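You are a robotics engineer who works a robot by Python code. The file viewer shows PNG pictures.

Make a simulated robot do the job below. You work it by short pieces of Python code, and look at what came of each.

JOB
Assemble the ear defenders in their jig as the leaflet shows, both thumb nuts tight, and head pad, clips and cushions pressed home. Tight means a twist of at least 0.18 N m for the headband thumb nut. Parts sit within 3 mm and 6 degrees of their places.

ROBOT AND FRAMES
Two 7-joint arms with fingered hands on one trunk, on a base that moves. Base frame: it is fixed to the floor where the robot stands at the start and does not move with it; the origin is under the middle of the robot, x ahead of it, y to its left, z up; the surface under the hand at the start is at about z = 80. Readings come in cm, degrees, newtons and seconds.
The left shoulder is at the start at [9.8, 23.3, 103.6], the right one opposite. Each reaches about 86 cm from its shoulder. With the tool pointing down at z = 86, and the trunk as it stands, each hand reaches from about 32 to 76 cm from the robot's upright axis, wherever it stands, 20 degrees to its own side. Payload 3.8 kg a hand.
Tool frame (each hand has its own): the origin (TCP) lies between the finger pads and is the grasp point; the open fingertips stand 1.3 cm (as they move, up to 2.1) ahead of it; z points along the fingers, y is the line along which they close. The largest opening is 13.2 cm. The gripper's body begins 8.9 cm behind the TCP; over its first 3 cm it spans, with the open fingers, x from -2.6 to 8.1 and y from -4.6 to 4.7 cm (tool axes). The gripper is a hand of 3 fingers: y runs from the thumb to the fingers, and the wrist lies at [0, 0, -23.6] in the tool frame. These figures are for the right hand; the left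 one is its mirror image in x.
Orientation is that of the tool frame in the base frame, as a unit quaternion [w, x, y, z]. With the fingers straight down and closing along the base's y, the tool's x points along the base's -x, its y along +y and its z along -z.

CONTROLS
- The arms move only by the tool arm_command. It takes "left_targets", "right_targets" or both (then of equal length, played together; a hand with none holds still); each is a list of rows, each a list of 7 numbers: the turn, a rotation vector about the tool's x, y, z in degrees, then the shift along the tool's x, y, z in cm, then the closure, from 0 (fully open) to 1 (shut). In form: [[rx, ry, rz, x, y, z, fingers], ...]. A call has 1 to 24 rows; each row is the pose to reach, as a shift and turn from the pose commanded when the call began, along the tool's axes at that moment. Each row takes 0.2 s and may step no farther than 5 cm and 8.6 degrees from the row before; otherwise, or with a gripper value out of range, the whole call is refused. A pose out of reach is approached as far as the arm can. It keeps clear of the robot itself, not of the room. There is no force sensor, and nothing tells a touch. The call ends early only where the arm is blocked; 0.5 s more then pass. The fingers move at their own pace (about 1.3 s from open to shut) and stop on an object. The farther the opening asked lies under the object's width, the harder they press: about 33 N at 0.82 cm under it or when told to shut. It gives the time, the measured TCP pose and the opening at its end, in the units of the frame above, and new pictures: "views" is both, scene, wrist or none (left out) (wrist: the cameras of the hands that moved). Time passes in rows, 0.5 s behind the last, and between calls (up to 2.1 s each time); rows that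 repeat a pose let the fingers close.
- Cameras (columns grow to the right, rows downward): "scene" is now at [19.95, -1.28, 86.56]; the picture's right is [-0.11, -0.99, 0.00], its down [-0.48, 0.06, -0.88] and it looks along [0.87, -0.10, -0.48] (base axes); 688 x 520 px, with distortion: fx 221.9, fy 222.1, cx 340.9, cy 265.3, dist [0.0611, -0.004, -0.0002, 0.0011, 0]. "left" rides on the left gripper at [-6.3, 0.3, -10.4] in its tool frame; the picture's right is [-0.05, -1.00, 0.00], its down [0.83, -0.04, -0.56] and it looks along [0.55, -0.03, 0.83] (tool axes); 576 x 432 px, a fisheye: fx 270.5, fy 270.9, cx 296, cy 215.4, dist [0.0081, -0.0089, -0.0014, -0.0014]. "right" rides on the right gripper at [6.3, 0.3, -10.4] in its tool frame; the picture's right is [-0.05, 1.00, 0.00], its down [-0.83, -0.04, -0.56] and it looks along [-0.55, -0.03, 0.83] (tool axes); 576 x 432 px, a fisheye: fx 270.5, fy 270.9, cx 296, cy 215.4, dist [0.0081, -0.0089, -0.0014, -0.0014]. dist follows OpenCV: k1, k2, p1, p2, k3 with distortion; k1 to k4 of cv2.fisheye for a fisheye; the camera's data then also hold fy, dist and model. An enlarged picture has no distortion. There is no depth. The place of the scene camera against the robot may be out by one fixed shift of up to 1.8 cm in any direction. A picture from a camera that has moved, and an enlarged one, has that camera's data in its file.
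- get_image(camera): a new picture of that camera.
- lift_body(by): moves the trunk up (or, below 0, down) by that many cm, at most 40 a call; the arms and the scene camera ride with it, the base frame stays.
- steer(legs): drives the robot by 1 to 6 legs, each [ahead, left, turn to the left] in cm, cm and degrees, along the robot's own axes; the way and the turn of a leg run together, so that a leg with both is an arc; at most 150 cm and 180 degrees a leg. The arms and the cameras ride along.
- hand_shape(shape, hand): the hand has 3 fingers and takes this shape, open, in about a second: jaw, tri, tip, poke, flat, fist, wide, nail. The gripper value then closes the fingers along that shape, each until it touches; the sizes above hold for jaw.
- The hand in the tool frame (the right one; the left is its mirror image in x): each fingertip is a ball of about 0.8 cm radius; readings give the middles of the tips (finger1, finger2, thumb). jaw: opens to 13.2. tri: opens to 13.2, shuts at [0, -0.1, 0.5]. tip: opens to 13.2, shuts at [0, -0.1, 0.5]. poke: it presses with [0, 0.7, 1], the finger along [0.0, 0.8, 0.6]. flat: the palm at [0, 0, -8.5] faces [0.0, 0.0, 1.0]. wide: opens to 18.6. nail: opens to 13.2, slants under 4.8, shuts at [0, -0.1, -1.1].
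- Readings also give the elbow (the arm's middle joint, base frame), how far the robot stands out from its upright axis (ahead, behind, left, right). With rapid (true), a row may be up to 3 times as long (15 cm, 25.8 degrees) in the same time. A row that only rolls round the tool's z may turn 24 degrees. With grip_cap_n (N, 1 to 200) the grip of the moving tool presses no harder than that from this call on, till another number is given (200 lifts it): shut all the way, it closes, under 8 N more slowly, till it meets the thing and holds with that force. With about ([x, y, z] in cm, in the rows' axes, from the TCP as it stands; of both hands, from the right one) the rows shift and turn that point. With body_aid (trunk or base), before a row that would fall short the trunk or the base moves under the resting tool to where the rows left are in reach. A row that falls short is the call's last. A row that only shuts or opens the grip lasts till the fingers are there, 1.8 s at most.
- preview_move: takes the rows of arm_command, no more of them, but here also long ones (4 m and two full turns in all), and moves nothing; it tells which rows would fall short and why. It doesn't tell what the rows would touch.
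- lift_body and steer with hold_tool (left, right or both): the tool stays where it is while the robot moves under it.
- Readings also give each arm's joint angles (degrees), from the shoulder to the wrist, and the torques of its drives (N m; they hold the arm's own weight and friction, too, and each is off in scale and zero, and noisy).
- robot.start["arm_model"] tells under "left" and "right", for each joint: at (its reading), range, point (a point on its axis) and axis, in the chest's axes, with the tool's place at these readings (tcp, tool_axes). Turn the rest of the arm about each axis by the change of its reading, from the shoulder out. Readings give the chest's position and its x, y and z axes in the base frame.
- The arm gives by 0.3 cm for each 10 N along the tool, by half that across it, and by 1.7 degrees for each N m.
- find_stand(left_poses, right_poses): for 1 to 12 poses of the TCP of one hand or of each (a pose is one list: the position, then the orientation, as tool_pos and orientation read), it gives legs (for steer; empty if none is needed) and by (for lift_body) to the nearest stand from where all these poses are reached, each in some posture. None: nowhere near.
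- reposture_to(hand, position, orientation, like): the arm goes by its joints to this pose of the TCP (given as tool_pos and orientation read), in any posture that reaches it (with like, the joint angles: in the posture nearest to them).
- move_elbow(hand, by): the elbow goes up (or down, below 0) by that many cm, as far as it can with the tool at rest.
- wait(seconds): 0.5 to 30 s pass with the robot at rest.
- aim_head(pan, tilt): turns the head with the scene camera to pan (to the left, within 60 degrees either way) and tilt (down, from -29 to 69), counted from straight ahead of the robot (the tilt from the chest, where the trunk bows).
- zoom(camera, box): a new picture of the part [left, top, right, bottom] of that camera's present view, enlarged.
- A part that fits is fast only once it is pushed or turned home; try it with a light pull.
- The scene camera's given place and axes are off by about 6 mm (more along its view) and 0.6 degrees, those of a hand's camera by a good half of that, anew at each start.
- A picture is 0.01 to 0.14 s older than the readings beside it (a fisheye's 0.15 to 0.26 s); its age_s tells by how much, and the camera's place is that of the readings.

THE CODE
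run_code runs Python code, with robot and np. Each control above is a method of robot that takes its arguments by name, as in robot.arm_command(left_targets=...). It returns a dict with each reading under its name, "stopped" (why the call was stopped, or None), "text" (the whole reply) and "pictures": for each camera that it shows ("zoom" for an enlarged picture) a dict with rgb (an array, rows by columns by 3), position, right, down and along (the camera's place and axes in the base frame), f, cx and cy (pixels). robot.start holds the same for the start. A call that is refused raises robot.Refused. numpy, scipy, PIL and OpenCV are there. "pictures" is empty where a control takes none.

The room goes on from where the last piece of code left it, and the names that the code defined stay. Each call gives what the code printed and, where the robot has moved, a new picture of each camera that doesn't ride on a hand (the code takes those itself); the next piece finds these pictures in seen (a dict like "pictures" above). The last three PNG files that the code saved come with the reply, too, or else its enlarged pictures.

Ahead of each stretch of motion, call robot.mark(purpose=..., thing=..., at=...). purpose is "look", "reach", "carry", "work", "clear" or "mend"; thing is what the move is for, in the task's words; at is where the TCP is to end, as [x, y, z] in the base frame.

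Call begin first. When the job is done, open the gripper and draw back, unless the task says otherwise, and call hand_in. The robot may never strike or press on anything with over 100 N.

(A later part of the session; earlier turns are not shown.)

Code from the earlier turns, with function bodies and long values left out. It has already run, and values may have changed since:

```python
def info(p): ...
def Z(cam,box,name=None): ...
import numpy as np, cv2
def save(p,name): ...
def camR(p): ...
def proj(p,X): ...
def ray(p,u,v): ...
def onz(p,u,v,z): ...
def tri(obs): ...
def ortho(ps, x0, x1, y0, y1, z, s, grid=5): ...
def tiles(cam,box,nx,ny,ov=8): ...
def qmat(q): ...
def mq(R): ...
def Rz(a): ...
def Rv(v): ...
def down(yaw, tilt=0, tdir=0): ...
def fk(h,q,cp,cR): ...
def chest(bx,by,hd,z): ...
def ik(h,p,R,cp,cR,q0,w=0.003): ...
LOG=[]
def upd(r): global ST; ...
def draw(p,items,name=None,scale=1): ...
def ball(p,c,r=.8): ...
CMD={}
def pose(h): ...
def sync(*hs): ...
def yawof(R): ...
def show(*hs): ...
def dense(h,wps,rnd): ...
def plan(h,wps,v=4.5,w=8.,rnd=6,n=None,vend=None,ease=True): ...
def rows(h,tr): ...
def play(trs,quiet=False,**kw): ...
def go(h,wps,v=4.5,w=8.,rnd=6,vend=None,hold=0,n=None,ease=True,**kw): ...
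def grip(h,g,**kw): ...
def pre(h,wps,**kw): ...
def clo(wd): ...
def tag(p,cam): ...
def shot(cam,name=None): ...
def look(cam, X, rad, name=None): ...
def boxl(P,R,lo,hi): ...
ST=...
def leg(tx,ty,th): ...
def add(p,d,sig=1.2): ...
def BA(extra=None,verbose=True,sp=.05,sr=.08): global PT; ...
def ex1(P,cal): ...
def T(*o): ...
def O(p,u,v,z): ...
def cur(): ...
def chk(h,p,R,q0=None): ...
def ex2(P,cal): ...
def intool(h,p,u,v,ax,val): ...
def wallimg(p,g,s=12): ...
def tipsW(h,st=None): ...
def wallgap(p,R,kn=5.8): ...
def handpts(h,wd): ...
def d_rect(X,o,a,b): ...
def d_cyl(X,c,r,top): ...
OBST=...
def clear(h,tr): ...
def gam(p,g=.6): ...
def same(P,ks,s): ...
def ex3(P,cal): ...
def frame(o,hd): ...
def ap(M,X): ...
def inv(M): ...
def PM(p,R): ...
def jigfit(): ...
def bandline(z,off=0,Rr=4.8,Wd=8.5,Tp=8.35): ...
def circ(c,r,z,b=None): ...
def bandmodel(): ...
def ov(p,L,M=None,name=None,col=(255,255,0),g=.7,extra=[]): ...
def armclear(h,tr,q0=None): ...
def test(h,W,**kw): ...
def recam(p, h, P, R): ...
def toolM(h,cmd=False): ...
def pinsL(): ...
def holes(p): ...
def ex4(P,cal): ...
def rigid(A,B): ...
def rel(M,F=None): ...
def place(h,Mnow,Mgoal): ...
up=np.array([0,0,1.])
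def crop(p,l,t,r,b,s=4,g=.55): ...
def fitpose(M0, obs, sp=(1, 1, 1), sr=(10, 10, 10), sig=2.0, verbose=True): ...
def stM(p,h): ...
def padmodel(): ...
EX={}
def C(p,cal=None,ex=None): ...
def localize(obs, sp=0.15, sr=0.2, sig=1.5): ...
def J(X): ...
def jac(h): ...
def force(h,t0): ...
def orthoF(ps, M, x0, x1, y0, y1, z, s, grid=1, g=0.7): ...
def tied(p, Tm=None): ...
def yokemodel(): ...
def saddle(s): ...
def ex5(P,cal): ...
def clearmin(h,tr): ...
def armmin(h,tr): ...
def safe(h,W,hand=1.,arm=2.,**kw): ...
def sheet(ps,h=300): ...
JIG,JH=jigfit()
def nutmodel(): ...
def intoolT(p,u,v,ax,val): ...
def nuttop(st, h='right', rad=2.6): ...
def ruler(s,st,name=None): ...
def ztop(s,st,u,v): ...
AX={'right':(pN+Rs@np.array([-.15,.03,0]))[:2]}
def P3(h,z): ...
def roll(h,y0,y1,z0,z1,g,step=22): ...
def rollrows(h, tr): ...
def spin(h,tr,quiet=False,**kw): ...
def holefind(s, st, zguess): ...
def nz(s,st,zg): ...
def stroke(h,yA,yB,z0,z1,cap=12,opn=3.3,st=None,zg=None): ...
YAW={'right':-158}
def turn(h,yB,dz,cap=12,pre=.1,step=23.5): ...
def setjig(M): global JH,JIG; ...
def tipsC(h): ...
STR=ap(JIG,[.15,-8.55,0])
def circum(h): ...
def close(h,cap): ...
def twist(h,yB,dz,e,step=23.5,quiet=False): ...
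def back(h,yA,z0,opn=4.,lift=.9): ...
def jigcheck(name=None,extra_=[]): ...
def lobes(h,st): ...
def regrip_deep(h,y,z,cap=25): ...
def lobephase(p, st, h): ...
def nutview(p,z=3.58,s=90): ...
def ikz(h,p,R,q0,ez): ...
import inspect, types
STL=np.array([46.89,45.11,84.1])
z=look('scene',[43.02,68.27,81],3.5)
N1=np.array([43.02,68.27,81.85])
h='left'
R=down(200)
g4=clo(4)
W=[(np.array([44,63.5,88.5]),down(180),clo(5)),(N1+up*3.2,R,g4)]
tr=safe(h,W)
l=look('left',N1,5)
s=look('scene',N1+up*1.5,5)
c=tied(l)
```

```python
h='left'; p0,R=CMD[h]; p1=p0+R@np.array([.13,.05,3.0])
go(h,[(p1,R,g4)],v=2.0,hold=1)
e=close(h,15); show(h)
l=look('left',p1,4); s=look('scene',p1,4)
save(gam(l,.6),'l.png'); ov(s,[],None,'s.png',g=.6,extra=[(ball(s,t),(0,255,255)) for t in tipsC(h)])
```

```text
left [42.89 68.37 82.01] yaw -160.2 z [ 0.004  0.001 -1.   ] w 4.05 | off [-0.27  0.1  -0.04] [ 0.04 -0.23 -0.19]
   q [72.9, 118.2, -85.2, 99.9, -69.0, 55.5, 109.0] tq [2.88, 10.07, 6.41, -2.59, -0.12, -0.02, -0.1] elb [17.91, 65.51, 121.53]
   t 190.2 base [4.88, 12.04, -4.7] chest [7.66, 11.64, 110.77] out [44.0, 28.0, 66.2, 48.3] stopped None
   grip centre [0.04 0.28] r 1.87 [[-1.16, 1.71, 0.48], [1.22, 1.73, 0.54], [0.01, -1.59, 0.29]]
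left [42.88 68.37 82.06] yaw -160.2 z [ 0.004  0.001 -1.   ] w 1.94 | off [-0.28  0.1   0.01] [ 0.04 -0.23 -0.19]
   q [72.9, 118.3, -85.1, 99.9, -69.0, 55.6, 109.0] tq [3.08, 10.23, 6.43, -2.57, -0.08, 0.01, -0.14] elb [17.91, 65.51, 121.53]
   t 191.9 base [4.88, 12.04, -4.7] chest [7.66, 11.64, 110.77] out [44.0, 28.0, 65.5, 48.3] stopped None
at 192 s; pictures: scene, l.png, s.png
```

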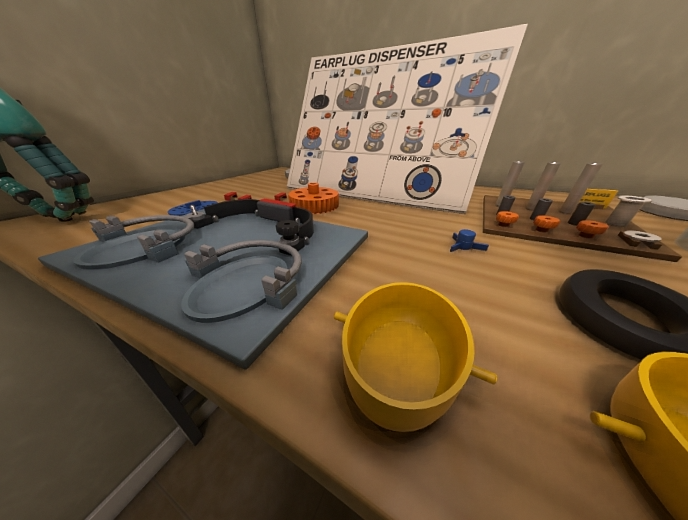

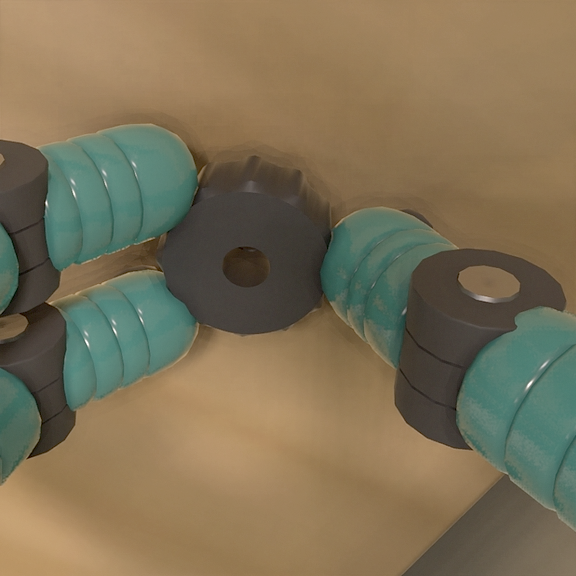

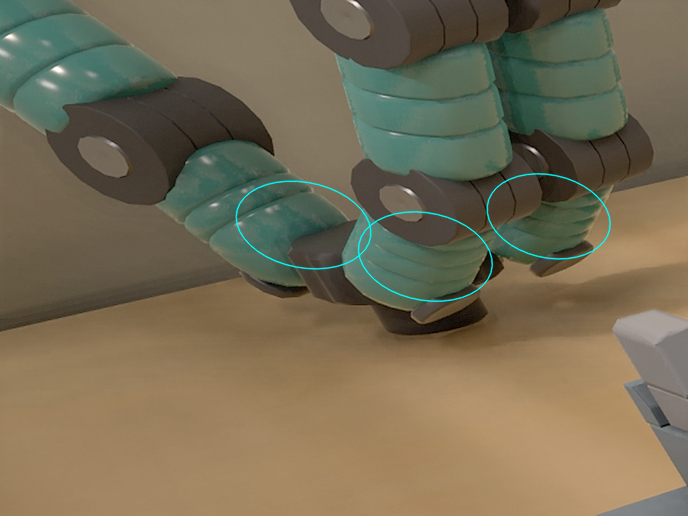

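```python
h='left'; p0,R0=CMD[h]; R=down(203); e0=np.array([.04,.28,0])
pH=np.array([STL[0],STL[1],86.9])-R@e0
W=[(p0+up*4,R0,1.),(np.array([44.2,61,88.5]),R,1.),(pH+np.array([-.3,2,1.6]),R,1.),(pH,R,1.)]
tr=safe(h,W,v=4.0); print(len(tr))
robot.mark(purpose='carry',thing='thumb nut',at=[float(STL[0]),float(STL[1]),85.4])
go(h,W,v=4.0,hold=2)
l=look('left',STL+up*1.3,4.5); s=look('scene',STL+up*1.,3.6)
ov(l,[],None,'l.png',g=.6,extra=[(l_,(255,0,0)) for l_ in pinsL()]+[(circ(STL,.3,STL[2]),(255,255,0))])
ov(s,[],None,'s.png',g=.6,extra=[(ball(s,t),(0,255,255)) for t in tipsC(h)]+[(l_,(255,0,0)) for l_ in pinsL()]+[(circ(STL,.3,STL[2]),(255,255,0))])
print(circum(h))
```

```text
27 rows; clear {'lwall': (2.5, 0, [2.8, -4.7, -8.9])}
arm {'lwall': (4.6, 0, 5)} ikerr 0.00 q end [ 89. 103. -73. 124. -84.  74.   1.] q6/7 range [ 59. -30.] [ 75. 109.] elb [ 26.  64. 118.]
27
left [47.11 44.92 86.94] yaw -157.0 z [-0.001 -0.003 -1.   ] w 1.83 | off [-0.   -0.01  0.04] [-0.15  0.06 -0.04]
   q [89.3, 102.9, -74.3, 124.1, -83.5, 74.1, 0.8] tq [6.43, 6.26, 7.21, -1.41, -0.1, -0.07, -0.18] elb [25.48, 64.12, 118.28]
   t 198.6 base [4.88, 12.04, -4.7] chest [7.64, 11.65, 110.83] out [45.7, 28.0, 61.6, 48.3] stopped None
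(array([0.04124831, 0.22165385]), np.float64(1.912634774182377))
at 199 s; pictures: scene, l.png, s.png
```

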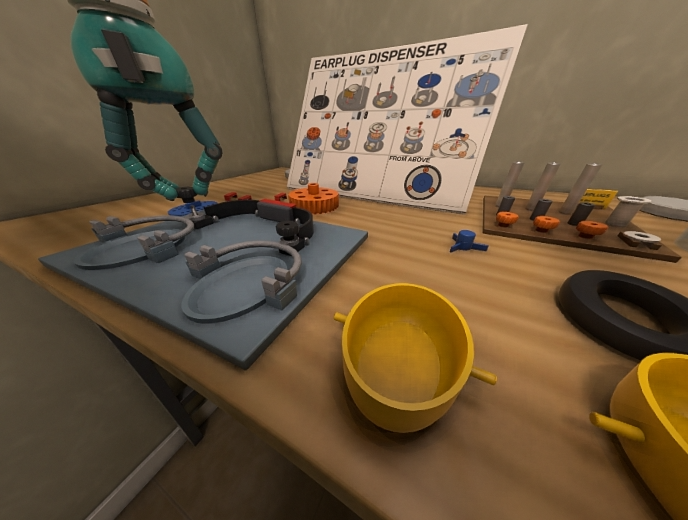

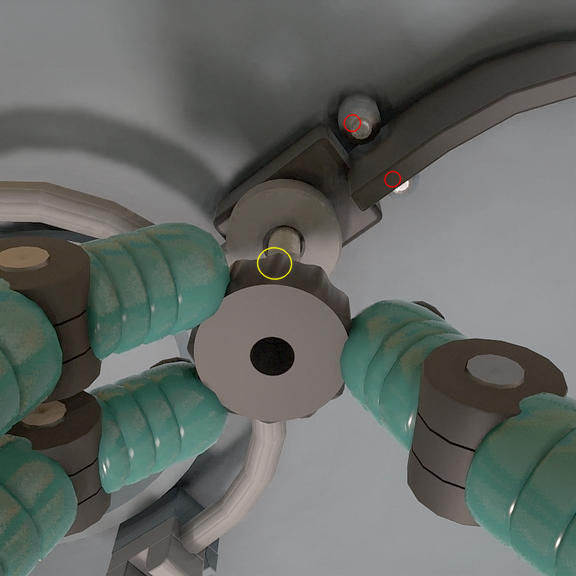

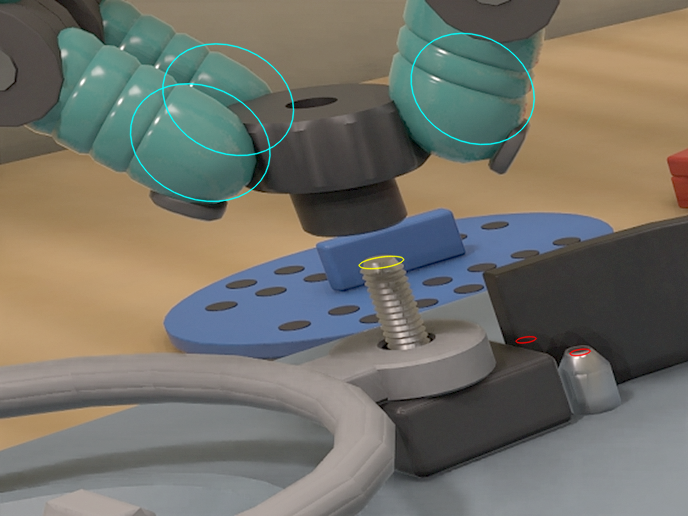

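```python
R0=np.diag([-1.,1,-1]); print(yawof(CMD['left'][1]),yawof(CMD['right'][1]))
import builtins
G=globals(); used=set()
def names(co):
    import dis
    s_={i.argval for i in dis.get_instructions(co) if i.opname=='LOAD_GLOBAL'}
    for c_ in co.co_consts:
        if hasattr(c_,'co_code'): s_|=names(c_)
    return s_
for n_,f_ in list(G.items()):
    if isinstance(f_,types.FunctionType) and f_.__globals__ is G: used|=names(f_.__code__)
for f_ in OBST.values(): used|=names(f_.__code__)
print(sorted(u for u in used if u in G and not isinstance(G[u],(types.FunctionType,types.ModuleType))))
localize([(l,'pLi',(362,129)),(l,'pLo',(402,185))],sp=.3,sr=.3,sig=2)
X,e=T((l,272,356),(s,312,102)); print('nut top',X,e,'vs stud',(X-STL).round(2))
ov(s,nutmodel(),PM(X-up*1.65,np.eye(3)),'s.png',g=.6,extra=[(circ(STL,.3,STL[2]),(255,0,0))])
ov(l,nutmodel(),PM(X-up*1.65,np.eye(3)),'l.png',g=.6,extra=[(circ(STL,.3,STL[2]),(255,0,0)),(circ(STL,.3,JIG[2,3]+1.74),(255,0,0))])
```

```text
43.0 69.796247122059
['AM', 'AX', 'CAL', 'CMD', 'E0', 'EX', 'FULL', 'GR', 'JH', 'JIG', 'JP', 'LOG', 'LOOSE', 'MOUNT', 'OBS', 'OBST', 'PICS', 'PT', 'R0', 'Rot', 'ST', 'STR', 'STY', 'Slerp', 'WN', 'WT', 'XA', 'XB', 'YAW', '_ym', 'n', 'robot', 'tv', 'up']
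loc ('left', 198.6) [ 0.51  1.4   3.6  -0.31  0.06 -0.04] res [63.  60.6]
nut top [45.86 44.55 86.8 ] [0.35, 0.35] vs stud [-1.03 -0.56  2.7 ]
at 199 s; pictures: s.png, l.png
```

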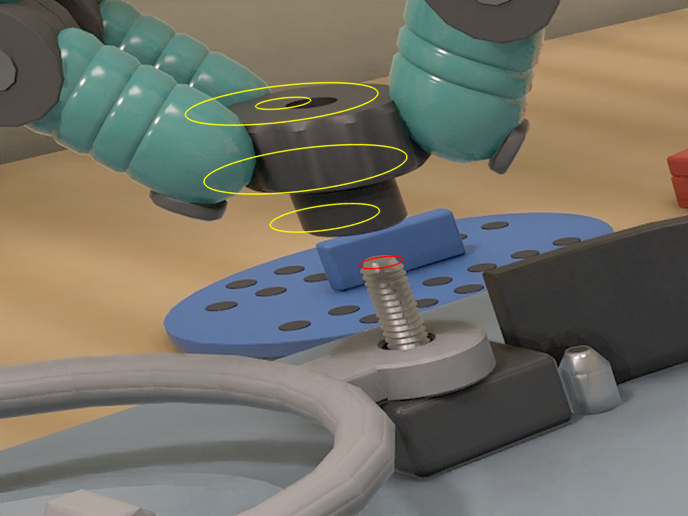

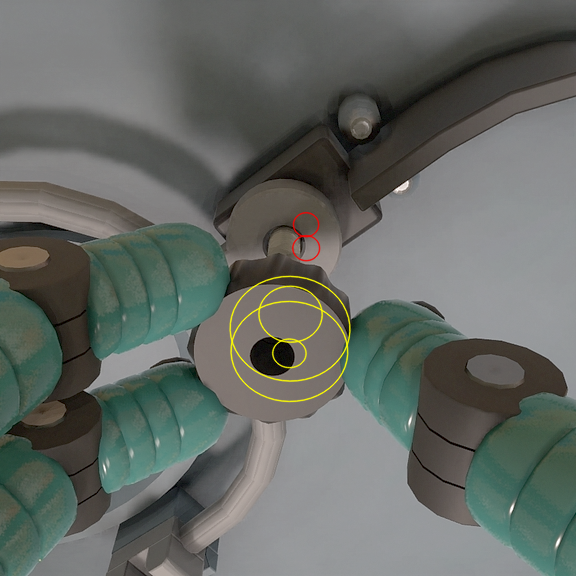

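```python
for n_,f_ in list(G.items()):
    if isinstance(f_,types.FunctionType) and f_.__globals__ is G and names(f_.__code__)&{'n','tv'}: print(n_,names(f_.__code__)&{'n','tv'})
EX.pop(('left',198.6))
localize([(l,'pLo',(362,129)),(l,'pLi',(402,185))],sp=.3,sr=.3,sig=2)
X,e=T((l,272,356),(s,312,102)); print('nut top',X,e,'vs stud',(X-STL).round(2))
ov(s,nutmodel(),PM(X-up*1.65,np.eye(3)),'s.png',g=.6,extra=[(circ(STL,.3,STL[2]),(255,0,0))])
ov(l,nutmodel(),PM(X-up*1.65,np.eye(3)),'l.png',g=.6,extra=[(circ(STL,.3,STL[2]),(255,0,0)),(circ(STL,.3,JIG[2,3]+1.74),(255,0,0))])
print('nut top in the commanded tool frame',ap(inv(toolM('left',True)),X).round(2))
```

```text
wallimg {'tv', 'n'}
wallgap {'n'}
loc ('left', 198.6) [-0.06  0.19 -0.06  0.05  0.01 -0.01] res [0.1 0.2]
nut top [46.61 45.   86.6 ] [0.01, 0.01] vs stud [-0.28 -0.11  2.5 ]
nut top in the commanded tool frame [0.32 0.39 0.3 ]
at 199 s; pictures: s.png, l.png
```

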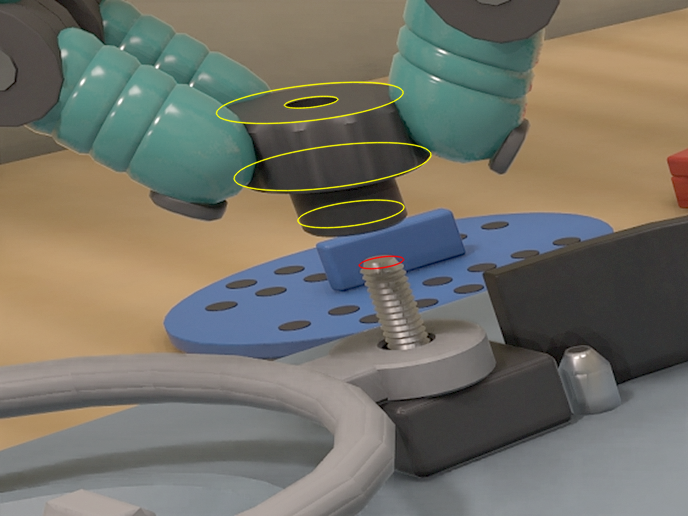

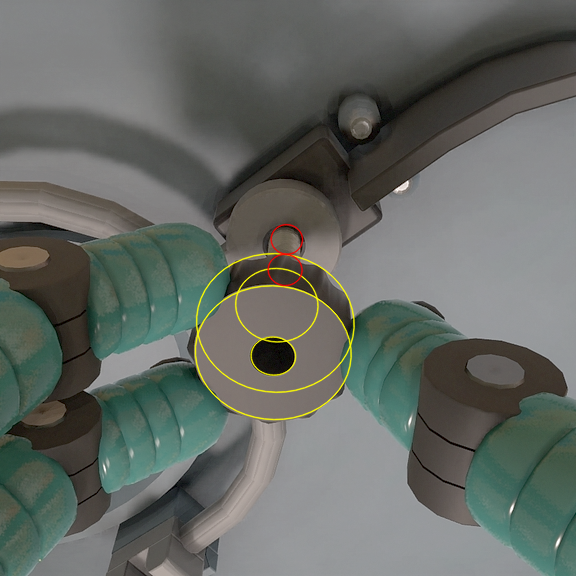

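```python
h='left'; pc,R=CMD[h]; p1=pc+np.array([.28,.11,-.55])
go(h,[(p1,R,1.)],v=.5,hold=2)
l=look('left',STL+up*1.,4.5); s=look('scene',STL+up*1.,3.6)
ov(l,[],None,'l.png',g=.6,extra=[(l_,(255,0,0)) for l_ in pinsL()]+[(circ(STL,.3,STL[2]),(255,255,0))])
ov(s,nutmodel(),PM(np.r_[STL[:2],86.05-1.65],np.eye(3)),'s.png',g=.6,extra=[(l_,(255,0,0)) for l_ in pinsL()]+[(circ(STL,.3,STL[2]),(255,0,0))])
```

```text
left [47.23 45.1  86.43] yaw 43.0 z [ 0.001 -0.002 -1.   ] w 1.78 | off [-0.16  0.06  0.08] [-0.11 -0.04 -0.04]
   q [88.8, 102.3, -74.6, 123.4, -84.1, 73.6, 0.6] tq [6.3, 6.29, 7.07, -0.38, -0.08, 0.0, -0.14] elb [25.71, 64.08, 118.01]
   t 199.7 base [4.88, 12.04, -4.7] chest [7.66, 11.66, 110.87] out [46.0, 28.0, 61.6, 48.3] stopped None
at 200 s; pictures: scene, l.png, s.png
```

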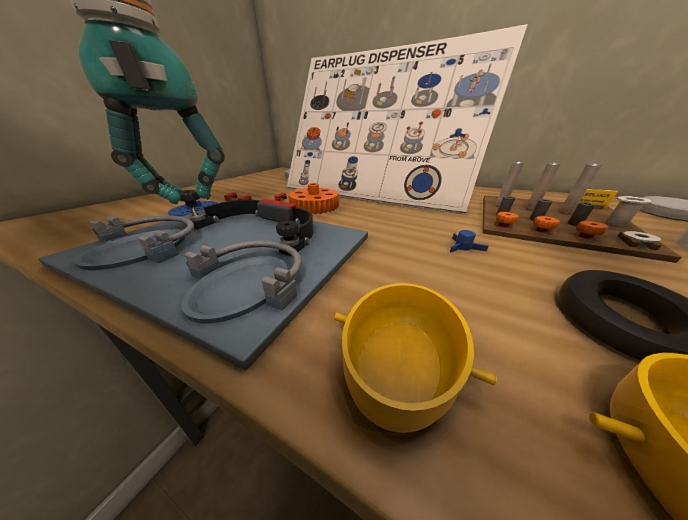

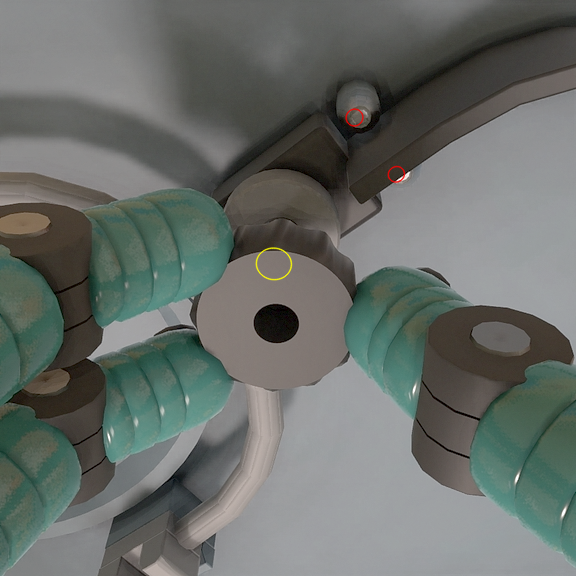

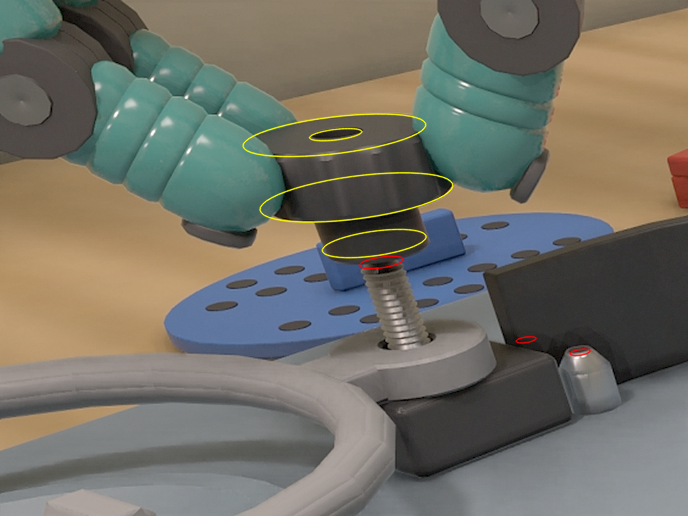

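```python
localize([(l,'pLo',(358,118)),(l,'pLi',(400,175))],sp=.3,sr=.3,sig=2)
X,e=T((l,276,323),(s,336,134)); print('nut top',X,e,'vs stud',(X-STL).round(2))
print('nut top in the commanded tool frame',ap(inv(toolM('left',True)),X).round(2),circum('left'))
```

```text
loc ('left', 199.7) [-0.04  0.05 -0.03  0.02  0.01 -0.01] res [0.2 0.2]
nut top [46.91 45.09 86.05] [0.02, 0.02] vs stud [ 0.02 -0.02  1.95]
nut top in the commanded tool frame [0.32 0.36 0.3 ] (array([0.10061234, 0.18506471]), np.float64(1.878939863638416))
at 200 s; pictures: none, as the robot has not moved
```

```python
h='left'; pc,R=CMD[h]; t0=ST['left_joint torques']; p1=pc-up*1.05
go(h,[(p1,R,1.)],v=.35,hold=1); force(h,t0); print(ST['left_fingertips'])
def jigcheckL(name=None,extra_=[]):
    z=look('scene',ap(JIG,[1,8.5,2.5]),3.6)
    return ov(z,[],name=name,g=.55,extra=[(l,(255,0,0)) for l in pinsL()]+extra_),z
_,s=jigcheckL('s.png',[(circ(STL,.34,JIG[2,3]+4.03),(255,255,0))]); print(nz(s,STL,4.03))
```

```text
left [47.34 45.09 85.33] yaw 43.0 z [-0.001 -0.003 -1.   ] w 1.81 | off [-0.05  0.05  0.03] [-0.15  0.06 -0.04]
   q [87.6, 101.7, -75.1, 123.3, -85.3, 72.3, 0.9] tq [6.18, 6.21, 7.39, -0.75, -0.2, -0.12, -0.15] elb [26.1, 64.3, 117.68]
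   t 201.0 base [4.88, 12.04, -4.7] chest [7.65, 11.66, 110.87] out [46.0, 28.0, 61.6, 48.3] stopped None
   push on the world ~ [ 1.  0. -0.] N; dtq [-0.12 -0.08  0.32 -0.37 -0.12 -0.12 -0.01]
[[-1.18, 1.56, 0.45], [1.17, 1.73, 0.41], [-0.02, -1.69, 0.39]]
((4.04, 0.02), (266, 101, 595))
at 201 s; pictures: scene, s.png
```

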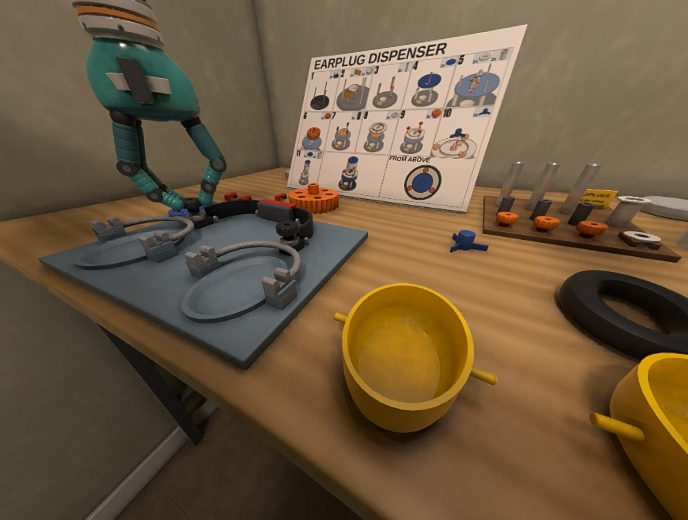

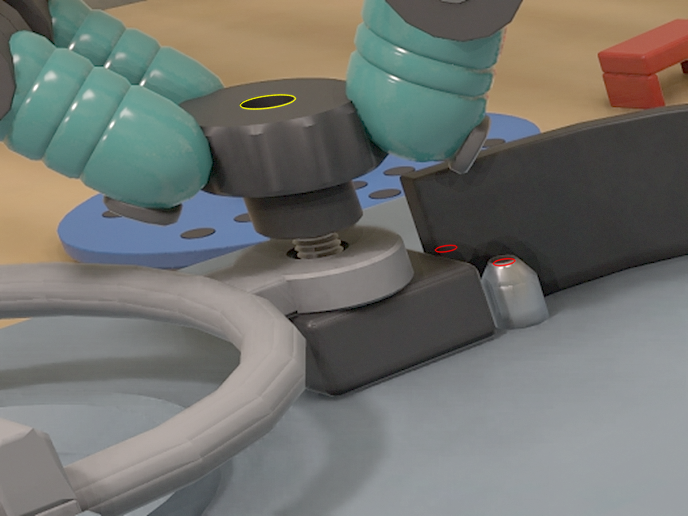

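```python
def zat(s,u,v,xy): return ztop(s,np.r_[xy,0],u,v)
Rr=CMD['left'][1]
th=STL[:2]+(Rr@np.array([0,-2.3,0]))[:2]; print('thumb nail',zat(s,462,174,th))
f1=STL[:2]+(Rr@np.array([1.18,1.9,0]))[:2]; print('finger nail',zat(s,160,226,f1))
print('band top',zat(s,404,177,ap(JIG,[1.85,8.35,0])[:2]))
```

```text
thumb nail (2.71, 0.18)
finger nail (2.78, -0.33)
band top (2.51, 0.04)
at 201 s; pictures: none, as the robot has not moved
```

```python
h='left'; YAW[h]=43.
robot.mark(purpose='work',thing='thumb nut',at=[float(STL[0]),float(STL[1]),85.2])
eL=np.array([.03,.19])
twist(h,-121,.06,eL); print(AX[h])
_,s=jigcheckL('s.png',[(circ(STL,.34,JIG[2,3]+4.03),(255,255,0))]); print(nz(s,STL,4.0))
```

```text
left [46.98 45.2  85.27] yaw -121.0 z [ 0.006  0.001 -1.   ] w 1.8 | off [-0.08 -0.03  0.03] [ 0.07 -0.36 -0.02]
   q [88.4, 102.3, -76.8, 123.9, -85.8, 71.5, -163.0] tq [6.17, 5.25, 7.3, -0.89, 0.14, -0.08, -0.19] elb [25.65, 64.46, 118.11]
   t 202.9 base [4.88, 12.04, -4.7] chest [7.56, 11.55, 110.9] out [45.5, 28.0, 61.6, 48.3] stopped None
   j7 torque before -0.15 now -0.19 centre [0.1  0.19]
[47.23869339 45.16099815]
((3.98, -0.05), (274, 102, 596))
at 203 s; pictures: scene, s.png
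```

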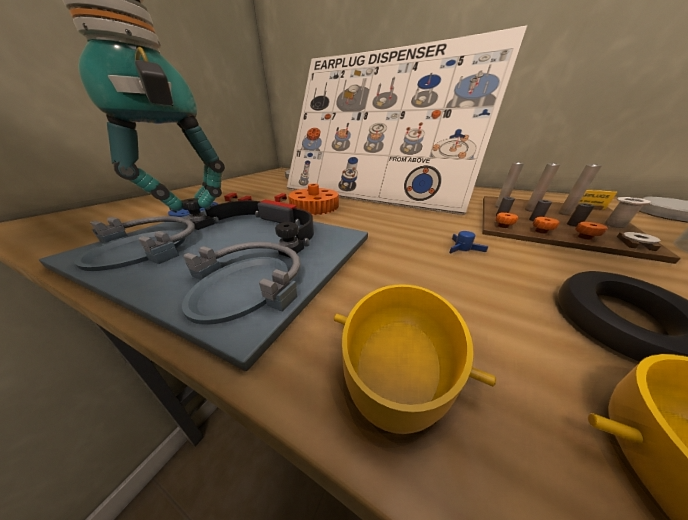

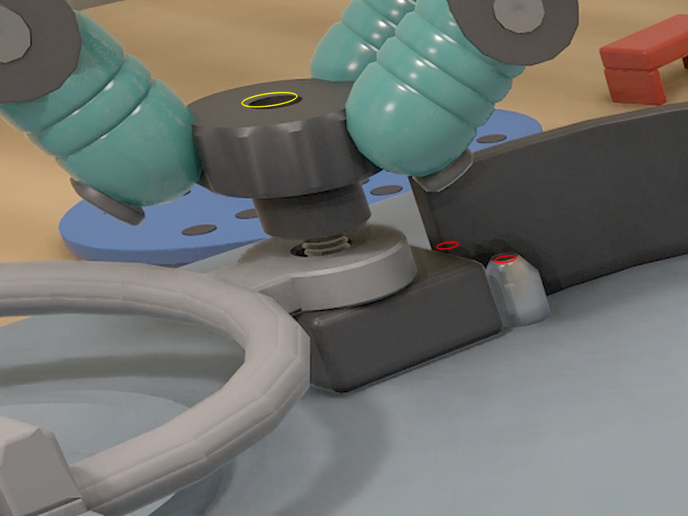

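```python
h='left'; AX[h]=AX[h]+np.array([-.04,.03])
back(h,204,85.36); e=close(h,12)
assert np.linalg.norm(e)<.45
twist(h,-121,.09,e); print(AX[h])
_,s=jigcheckL('s.png',[(circ(STL,.34,JIG[2,3]+4.03),(255,255,0))]); print(nz(s,STL,3.9))
```

```text
grip centre [0.06 0.04] r 1.90 [[-1.17, 1.48, 0.52], [1.2, 1.55, 0.62], [0.03, -1.86, 0.41]]
left [47.01 45.14 85.32] yaw -121.1 z [ 0.002 -0.003 -1.   ] w 1.6 | off [-0.2  -0.01  0.05] [-0.2  -0.11 -0.08]
   q [88.0, 102.5, -75.2, 123.8, -85.2, 72.1, -163.2] tq [6.87, 6.32, 7.73, -0.65, -0.08, -0.15, -0.16] elb [25.95, 64.37, 117.82]
   t 212.5 base [4.88, 12.04, -4.7] chest [7.68, 11.72, 110.64] out [45.4, 28.0, 61.7, 48.3] stopped None
   j7 torque before -0.16 now -0.16 centre [0.06 0.04]
[47.26689877 45.18209436]
((3.48, -0.42), (320, 134, 421))
at 212 s; pictures: scene, s.png
```

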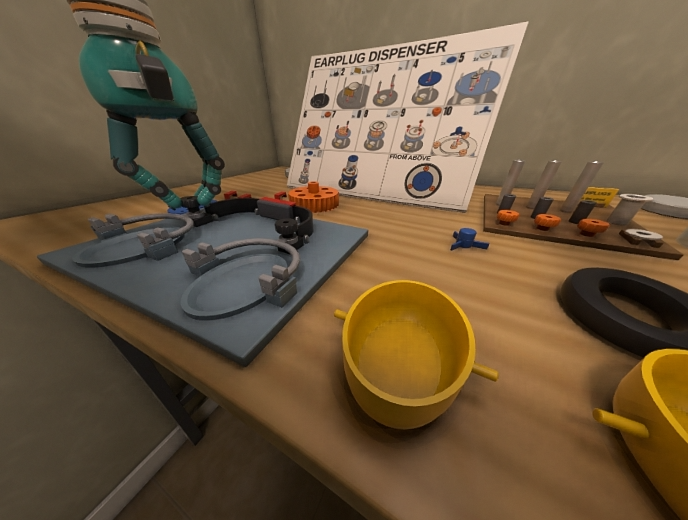

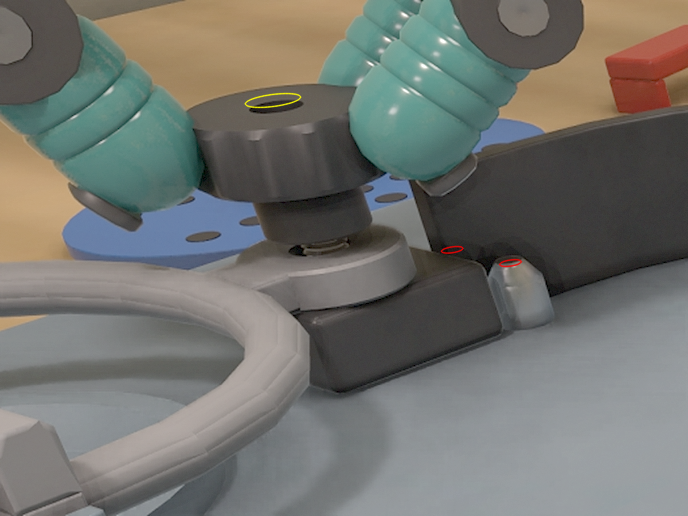

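```python
Rr=CMD['left'][1]
localize([(s,'pLi',(511,262))],sp=.05,sr=.1)
th=STL[:2]+(Rr@np.array([0,-2.2,0]))[:2]; print('thumb nail',zat(s,135,232,th))
f1=STL[:2]+(Rr@np.array([-1.18,1.8,0]))[:2]; print('finger nail',zat(s,440,197,f1))
print('nut top',zat(s,277,105,STL[:2]), 'band top',zat(s,411,180,ap(JIG,[1.85,8.35,0])[:2]))
print(ST['left_fingertips'])
l=look('left',STL+up*.5,4.5); ov(l,[],None,'l.png',g=.6,extra=[(l_,(255,0,0)) for l_ in pinsL()])
```

```text
loc ('scene', 212.5) [-0.    0.   -0.   -0.    0.01  0.01] res [0.1]
thumb nail (2.58, -0.02)
finger nail (2.6, 0.32)
nut top (3.95, -0.02) band top (2.46, 0.06)
[[-1.17, 1.48, 0.52], [1.2, 1.55, 0.62], [0.03, -1.86, 0.41]]
at 212 s; pictures: l.png
```

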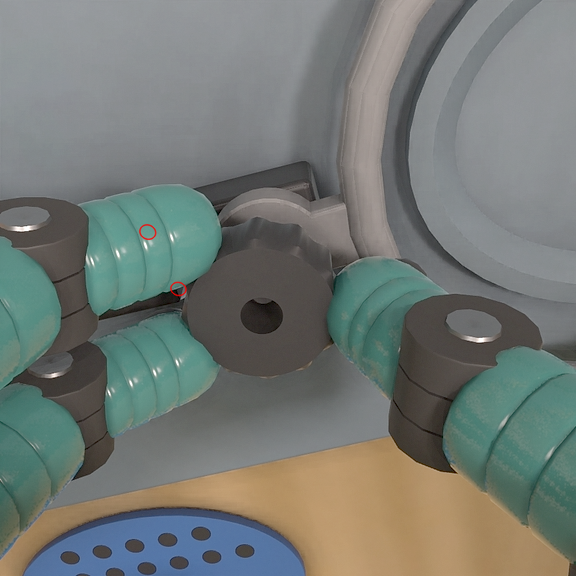

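```python
h='left'
def pinshift(s):
    # where the inner left pin shows against its expected place, by a template
    c=C(s); u,v=proj(c,PT['pLi']); u,v=int(round(u)),int(round(v)); im=np.asarray(s['rgb']).astype('uint8')
    if 'PINT' not in globals(): globals()['PINT']=im[v-5:v+65,u-15:u+50].copy(); return (0,0)
    w=im[max(0,v-45):v+105,u-55:u+90]; r=cv2.matchTemplate(w,PINT,cv2.TM_CCOEFF_NORMED); j=np.unravel_index(r.argmax(),r.shape); return (int(j[1]-40),int(j[0]-40),round(float(r.max()),2))
pinshift(s)
for k in range(2):
    back(h,204,85.5); e=close(h,12); assert np.linalg.norm(e)<.45
    twist(h,-121,.09,e,quiet=True); print(AX[h])
    _,s=jigcheckL('s%d.png'%k,[(circ(STL,.34,JIG[2,3]+3.8),(255,255,0))]); ps=pinshift(s); print(nz(s,STL,3.85),ps)
    assert abs(ps[0])<10 and abs(ps[1])<10
```

```text
grip centre [-0.09 -0.17] r 1.99 [[-1.22, 1.47, 0.54], [1.15, 1.39, 0.5], [0.05, -2.16, 0.4]]
   j7 torque before -0.15 now -0.12 centre [-0.09 -0.15]
[47.1157888  45.30253379]
((3.82, 0.09), (275, 119, 579)) (1, 0, 0.92)
   grip centre [0.13 0.16] r 1.86 [[-1.17, 1.49, 0.51], [1.22, 1.66, 0.57], [0.04, -1.7, 0.39]]
   j7 torque before -0.11 now -0.18 centre [0.09 0.17]
[47.29464404 45.21025294]
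((3.73, -0.03), (285, 125, 603)) (2, 0, 0.97)
at 232 s; pictures: scene, s0.png, s1.png
```

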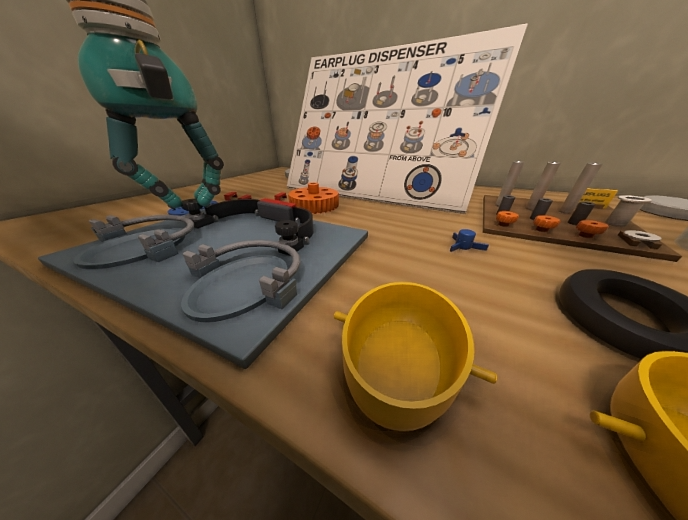

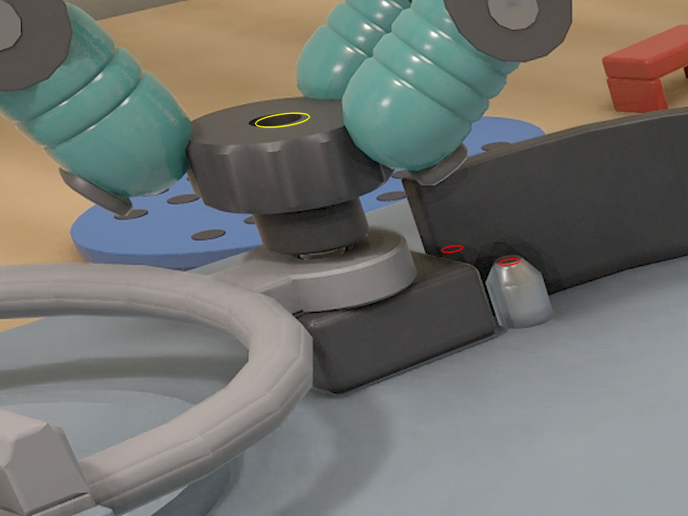

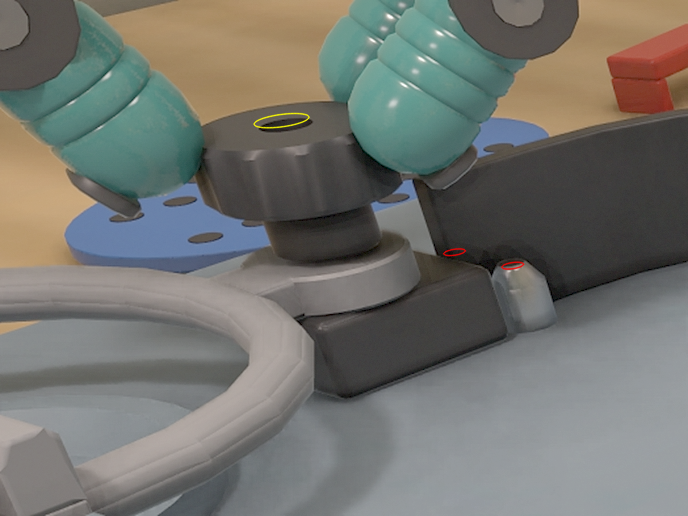

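```python
h='left'
for k in range(2):
    AX[h]=np.array([47.22,45.23])
    back(h,204,85.45); e=close(h,12); assert np.linalg.norm(e)<.45
    twist(h,-121,.07,e*.6,quiet=True); print(AX[h])
    _,s=jigcheckL('s%d.png'%k,[(circ(STL,.34,JIG[2,3]+3.6),(255,255,0))]); ps=pinshift(s); zz=nz(s,STL,3.62); print(zz,ps)
    assert abs(ps[0])<10 and abs(ps[1])<10
    if ST['left_joint torques'][6]>-.04 or zz[0][0]<3.56: break
```

```text
grip centre [0.04 0.08] r 1.85 [[-1.16, 1.5, 0.5], [1.22, 1.51, 0.51], [0.04, -1.77, 0.41]]
   j7 torque before -0.15 now -0.25 centre [-0.11  0.03]
[47.26014474 45.1928975 ]
((3.64, -0.04), (283, 124, 609)) (2, -1, 0.96)
   grip centre [0.01 0.22] r 1.88 [[-1.18, 1.67, 0.52], [1.23, 1.65, 0.47], [0.03, -1.66, 0.46]]
   j7 torque before -0.16 now -0.38 centre [0.1  0.36]
[47.28051199 45.11332206]
((3.64, -0.05), (286, 126, 606)) (1, 0, 0.94)
at 252 s; pictures: scene, s0.png, s1.png
```

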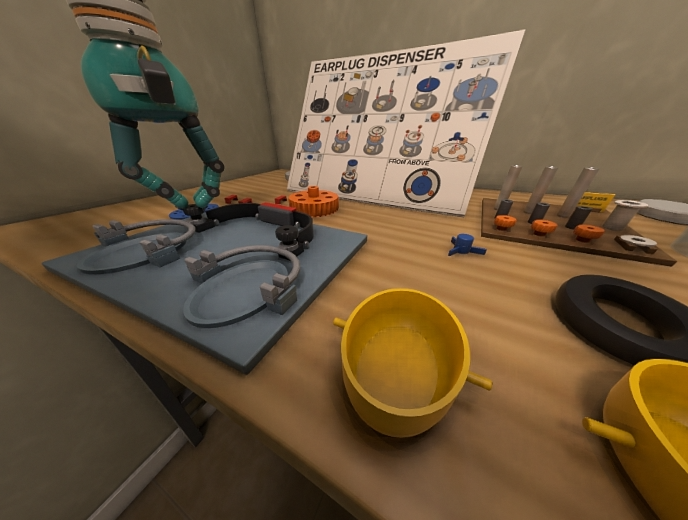

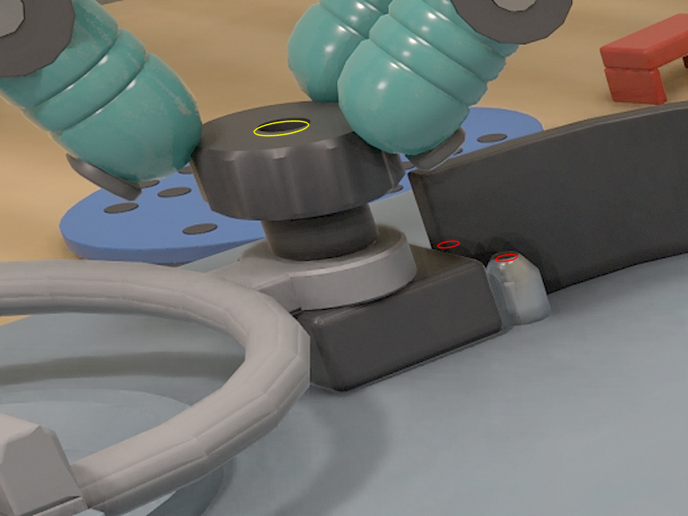

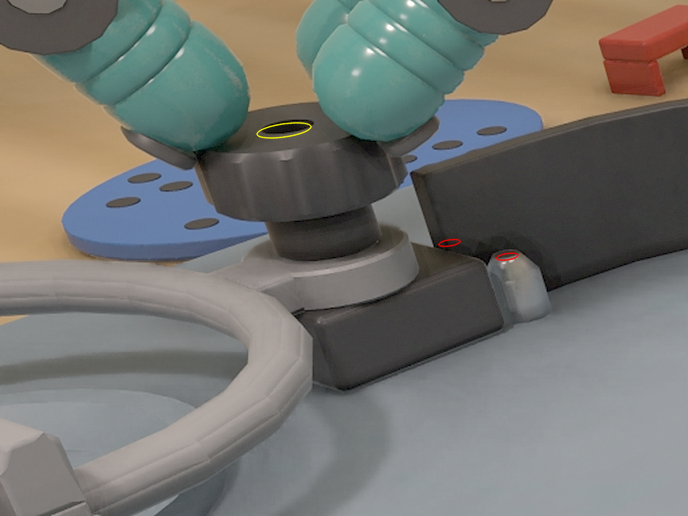

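```python
show('left'); print(ST['left_fingertips'])
for L_ in LOG[-12:]: print(L_['t'],L_['left_tool_pos'],L_['left_gripper_width'],L_['left_joint torques'],L_['chest position'])
z1=look('scene',[STL[0],STL[1],83.2],2.2,'z1.png'); z2=look('scene',[STR[0],STR[1],83.2],2.2,'z2.png')
print(nz(z1,STL,3.6),nz(z2,STR,3.55))
```

```text
left [47.09 44.89 85.96] yaw -120.9 z [ 0.001 -0.002 -1.   ] w 1.42 | off [-0.07 -0.28  0.58] [-0.1  -0.06  0.08]
   q [85.3, 101.4, -73.3, 123.2, -85.3, 72.4, -162.9] tq [3.79, 5.59, 4.72, -1.03, -0.88, -0.3, -0.38] elb [25.91, 64.28, 118.36]
   t 252.5 base [4.88, 12.04, -4.7] chest [7.46, 11.64, 111.32] out [45.4, 28.0, 61.6, 48.4] stopped None
[[-1.24, 1.06, 0.4], [1.16, 1.43, 0.4], [-0.06, -1.14, 0.23]]
223.5 [47.28, 45.34, 85.46] 3.98 [5.94, 6.23, 7.28, -0.84, -0.01, 0.0, -0.14] [7.59, 11.65, 110.89]
227.3 [47.02, 45.23, 85.51] 3.98 [6.18, 6.06, 7.08, -0.54, -0.08, -0.1, -0.2] [7.53, 11.63, 111.11]
229.1 [47.01, 45.27, 85.54] 1.78 [7.05, 5.64, 7.07, -0.75, -0.03, -0.23, -0.11] [7.53, 11.63, 111.11]
232.4 [47.1, 45.12, 85.4] 1.61 [5.49, 5.24, 6.31, -0.65, 0.03, -0.16, -0.18] [7.69, 11.67, 110.79]
233.7 [47.03, 45.07, 85.44] 3.95 [6.49, 5.75, 7.33, -0.98, -0.1, -0.02, -0.12] [7.71, 11.68, 110.79]
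237.3 [47.07, 45.18, 85.58] 3.96 [5.72, 6.84, 7.12, -0.74, -0.14, -0.09, -0.16] [7.68, 11.6, 110.93]
239.0 [47.05, 45.18, 85.61] 1.73 [6.13, 6.37, 6.73, -0.76, -0.02, 0.05, -0.15] [7.66, 11.59, 110.93]
242.3 [47.13, 45.22, 85.49] 1.75 [5.05, 5.14, 6.01, 0.02, 0.05, -0.19, -0.25] [7.58, 11.65, 110.94]
243.5 [47.09, 45.25, 85.44] 4.22 [6.36, 6.12, 6.9, -0.94, -0.07, -0.05, -0.1] [7.61, 11.66, 110.93]
247.1 [47.1, 45.32, 85.41] 4.21 [5.93, 5.18, 6.88, -0.96, -0.14, -0.11, -0.16] [7.75, 11.66, 110.67]
249.1 [47.08, 45.34, 85.45] 1.58 [5.69, 4.94, 6.2, -0.54, 0.04, -0.13, -0.16] [7.72, 11.65, 110.67]
252.5 [47.09, 44.89, 85.96] 1.42 [3.79, 5.59, 4.72, -1.03, -0.88, -0.3, -0.38] [7.46, 11.64, 111.32]
((3.49, 0.38), (245, 5, 308)) ((3.47, 0.23), (274, 2, 293))
at 252 s; pictures: z1.png, z2.png
```

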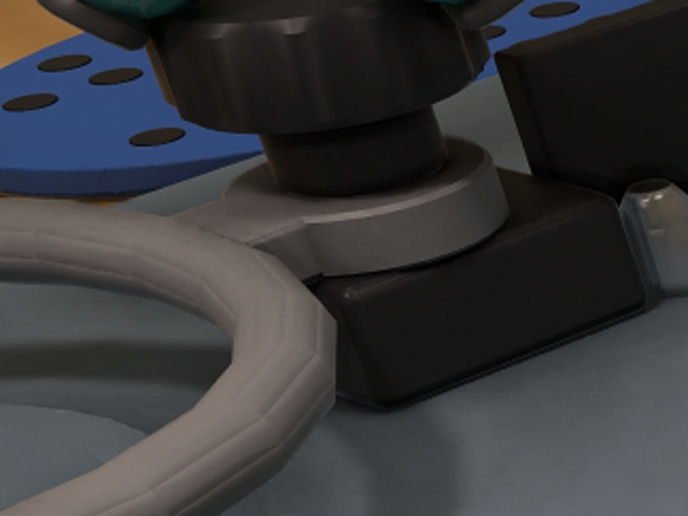

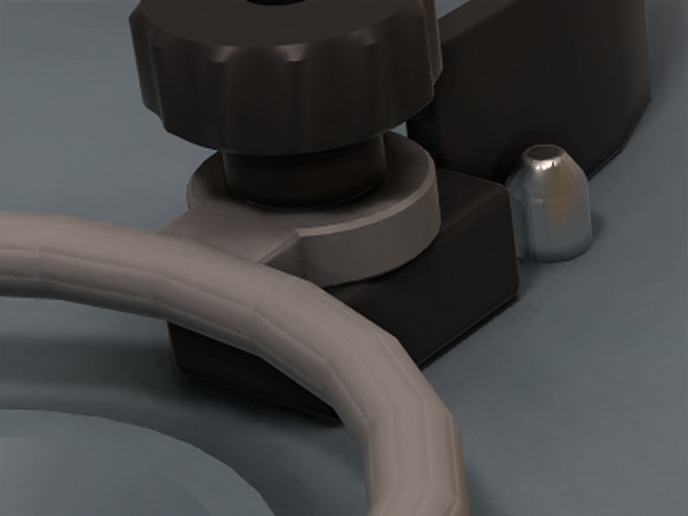

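```python
def nutov(st,zt,name,ze=1.74):
    z=look('scene',[st[0],st[1],83.6],2.0); z0=JIG[2,3]
    L=[(circ(st,1.19,z0+zt),(255,255,0)),(circ(st,.34,z0+zt),(255,255,0)),(circ(st,.7,z0+zt-1.72),(0,255,0)),(circ(st,1.15,z0+ze),(255,0,0))]
    ov(z,[],None,name,g=.45,extra=L); return z
z1=nutov(STL+np.array([.03,-.03,0]),3.64,'z1.png'); z2=nutov(STR,3.52,'z2.png')
```

```text
at 252 s; pictures: z1.png, z2.png
```

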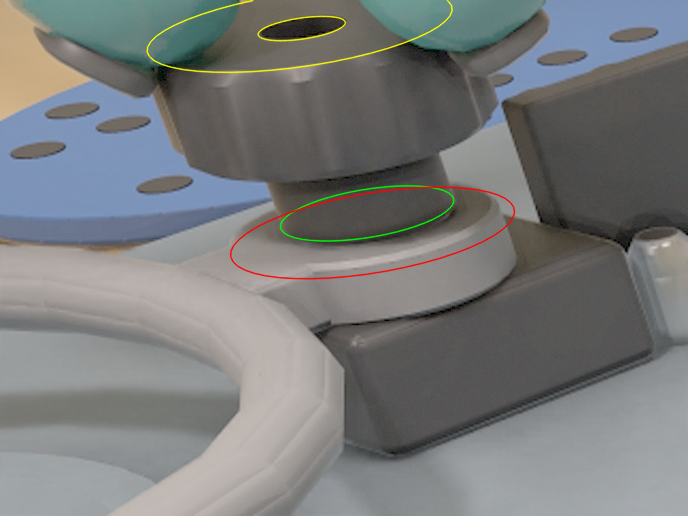

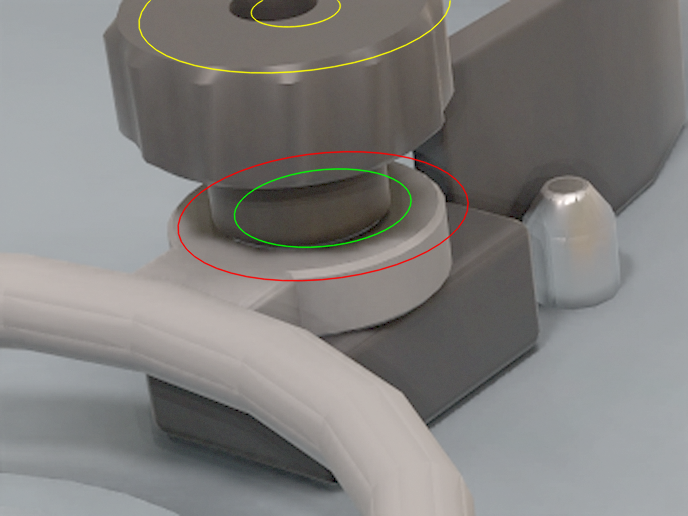

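```python
h='left'; AX[h]=np.array([47.23,45.22])
back(h,204,85.31); e=close(h,12); show(h)
_,s=jigcheckL('s.png',[(circ(STL,.34,JIG[2,3]+3.64),(255,255,0))]); print(pinshift(s))
```

```text
grip centre [-0.07  0.12] r 1.84 [[-1.19, 1.57, 0.53], [1.14, 1.5, 0.51], [0.01, -1.72, 0.38]]
left [47.14 45.23 85.37] yaw -156.0 z [-0.003  0.003 -1.   ] w 1.67 | off [-0.09  0.01  0.06] [0.2  0.16 0.01]
   q [86.9, 101.4, -75.9, 123.2, -86.1, 71.7, 161.9] tq [6.55, 5.74, 7.38, -0.81, 0.06, -0.23, -0.13] elb [25.73, 64.15, 117.89]
   t 259.1 base [4.88, 12.04, -4.7] chest [7.52, 11.55, 111.28] out [44.6, 28.0, 61.6, 48.3] stopped None
(2, -1, 0.97)
at 259 s; pictures: scene, s.png
```

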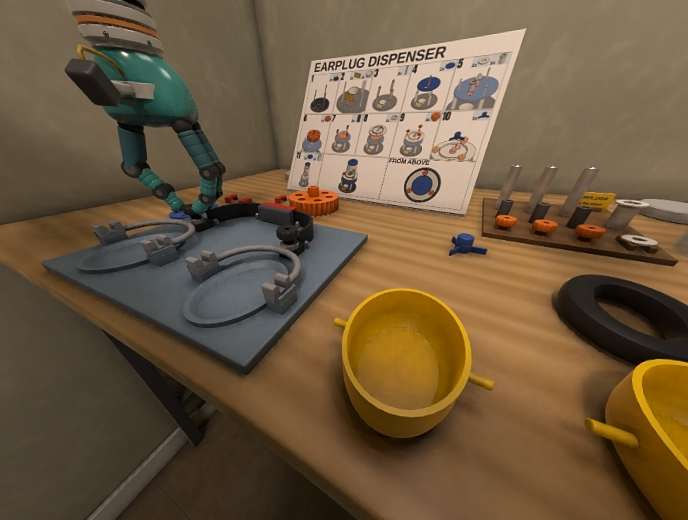

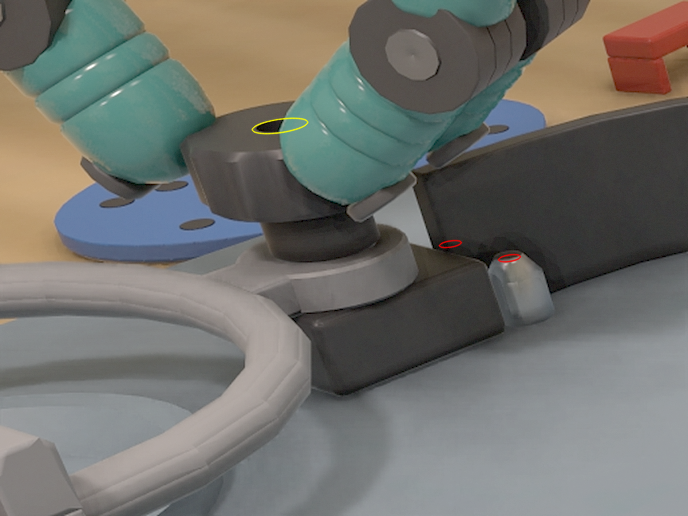

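```python
Rr=CMD['left'][1]
a1=zat(s,135,199,STL[:2]+(Rr@np.array([0,-2.1,0]))[:2]); print('thumb nail',a1)
for sx in (1.18,-1.18): print(sx,zat(s,358,222,STL[:2]+(Rr@np.array([sx,1.75,0]))[:2]),zat(s,438,168,STL[:2]+(Rr@np.array([sx,1.75,0]))[:2]))
```

```text
thumb nail (2.66, 0.19)
1.18 (2.06, 1.57) (2.64, 0.35)
-1.18 (2.7, 0.44) (3.26, -0.72)
at 259 s; pictures: none, as the robot has not moved
```

```python
h='left'; twist(h,-121,.11,e*.6)
_,s=jigcheckL('s.png',[(circ(STL,.34,JIG[2,3]+3.55),(255,255,0))]); print(pinshift(s),nz(s,STL,3.55))
z1=nutov(STL+np.array([.03,-.03,0]),3.55,'z1.png',1.8)
```

```text
left [46.47 44.68 85.56] yaw -121.2 z [-0.01  -0.006 -1.   ] w 1.14 | off [-0.71 -0.53  0.36] [-0.34  0.6  -0.18]
   q [84.4, 102.0, -71.7, 124.0, -84.7, 72.9, -163.1] tq [4.85, 7.57, 5.57, -5.74, -3.57, -0.7, -0.28] elb [25.52, 64.11, 117.9]
   t 262.4 base [4.87, 12.04, -4.7] chest [7.41, 11.51, 111.05] out [44.5, 28.0, 61.5, 48.5] stopped None
   j7 torque before -0.13 now -0.28 centre [-0.03  0.33]
(1, 0, 0.92) ((3.51, 0.52), (243, 146, 1703))
at 262 s; pictures: scene, s.png, z1.png
```

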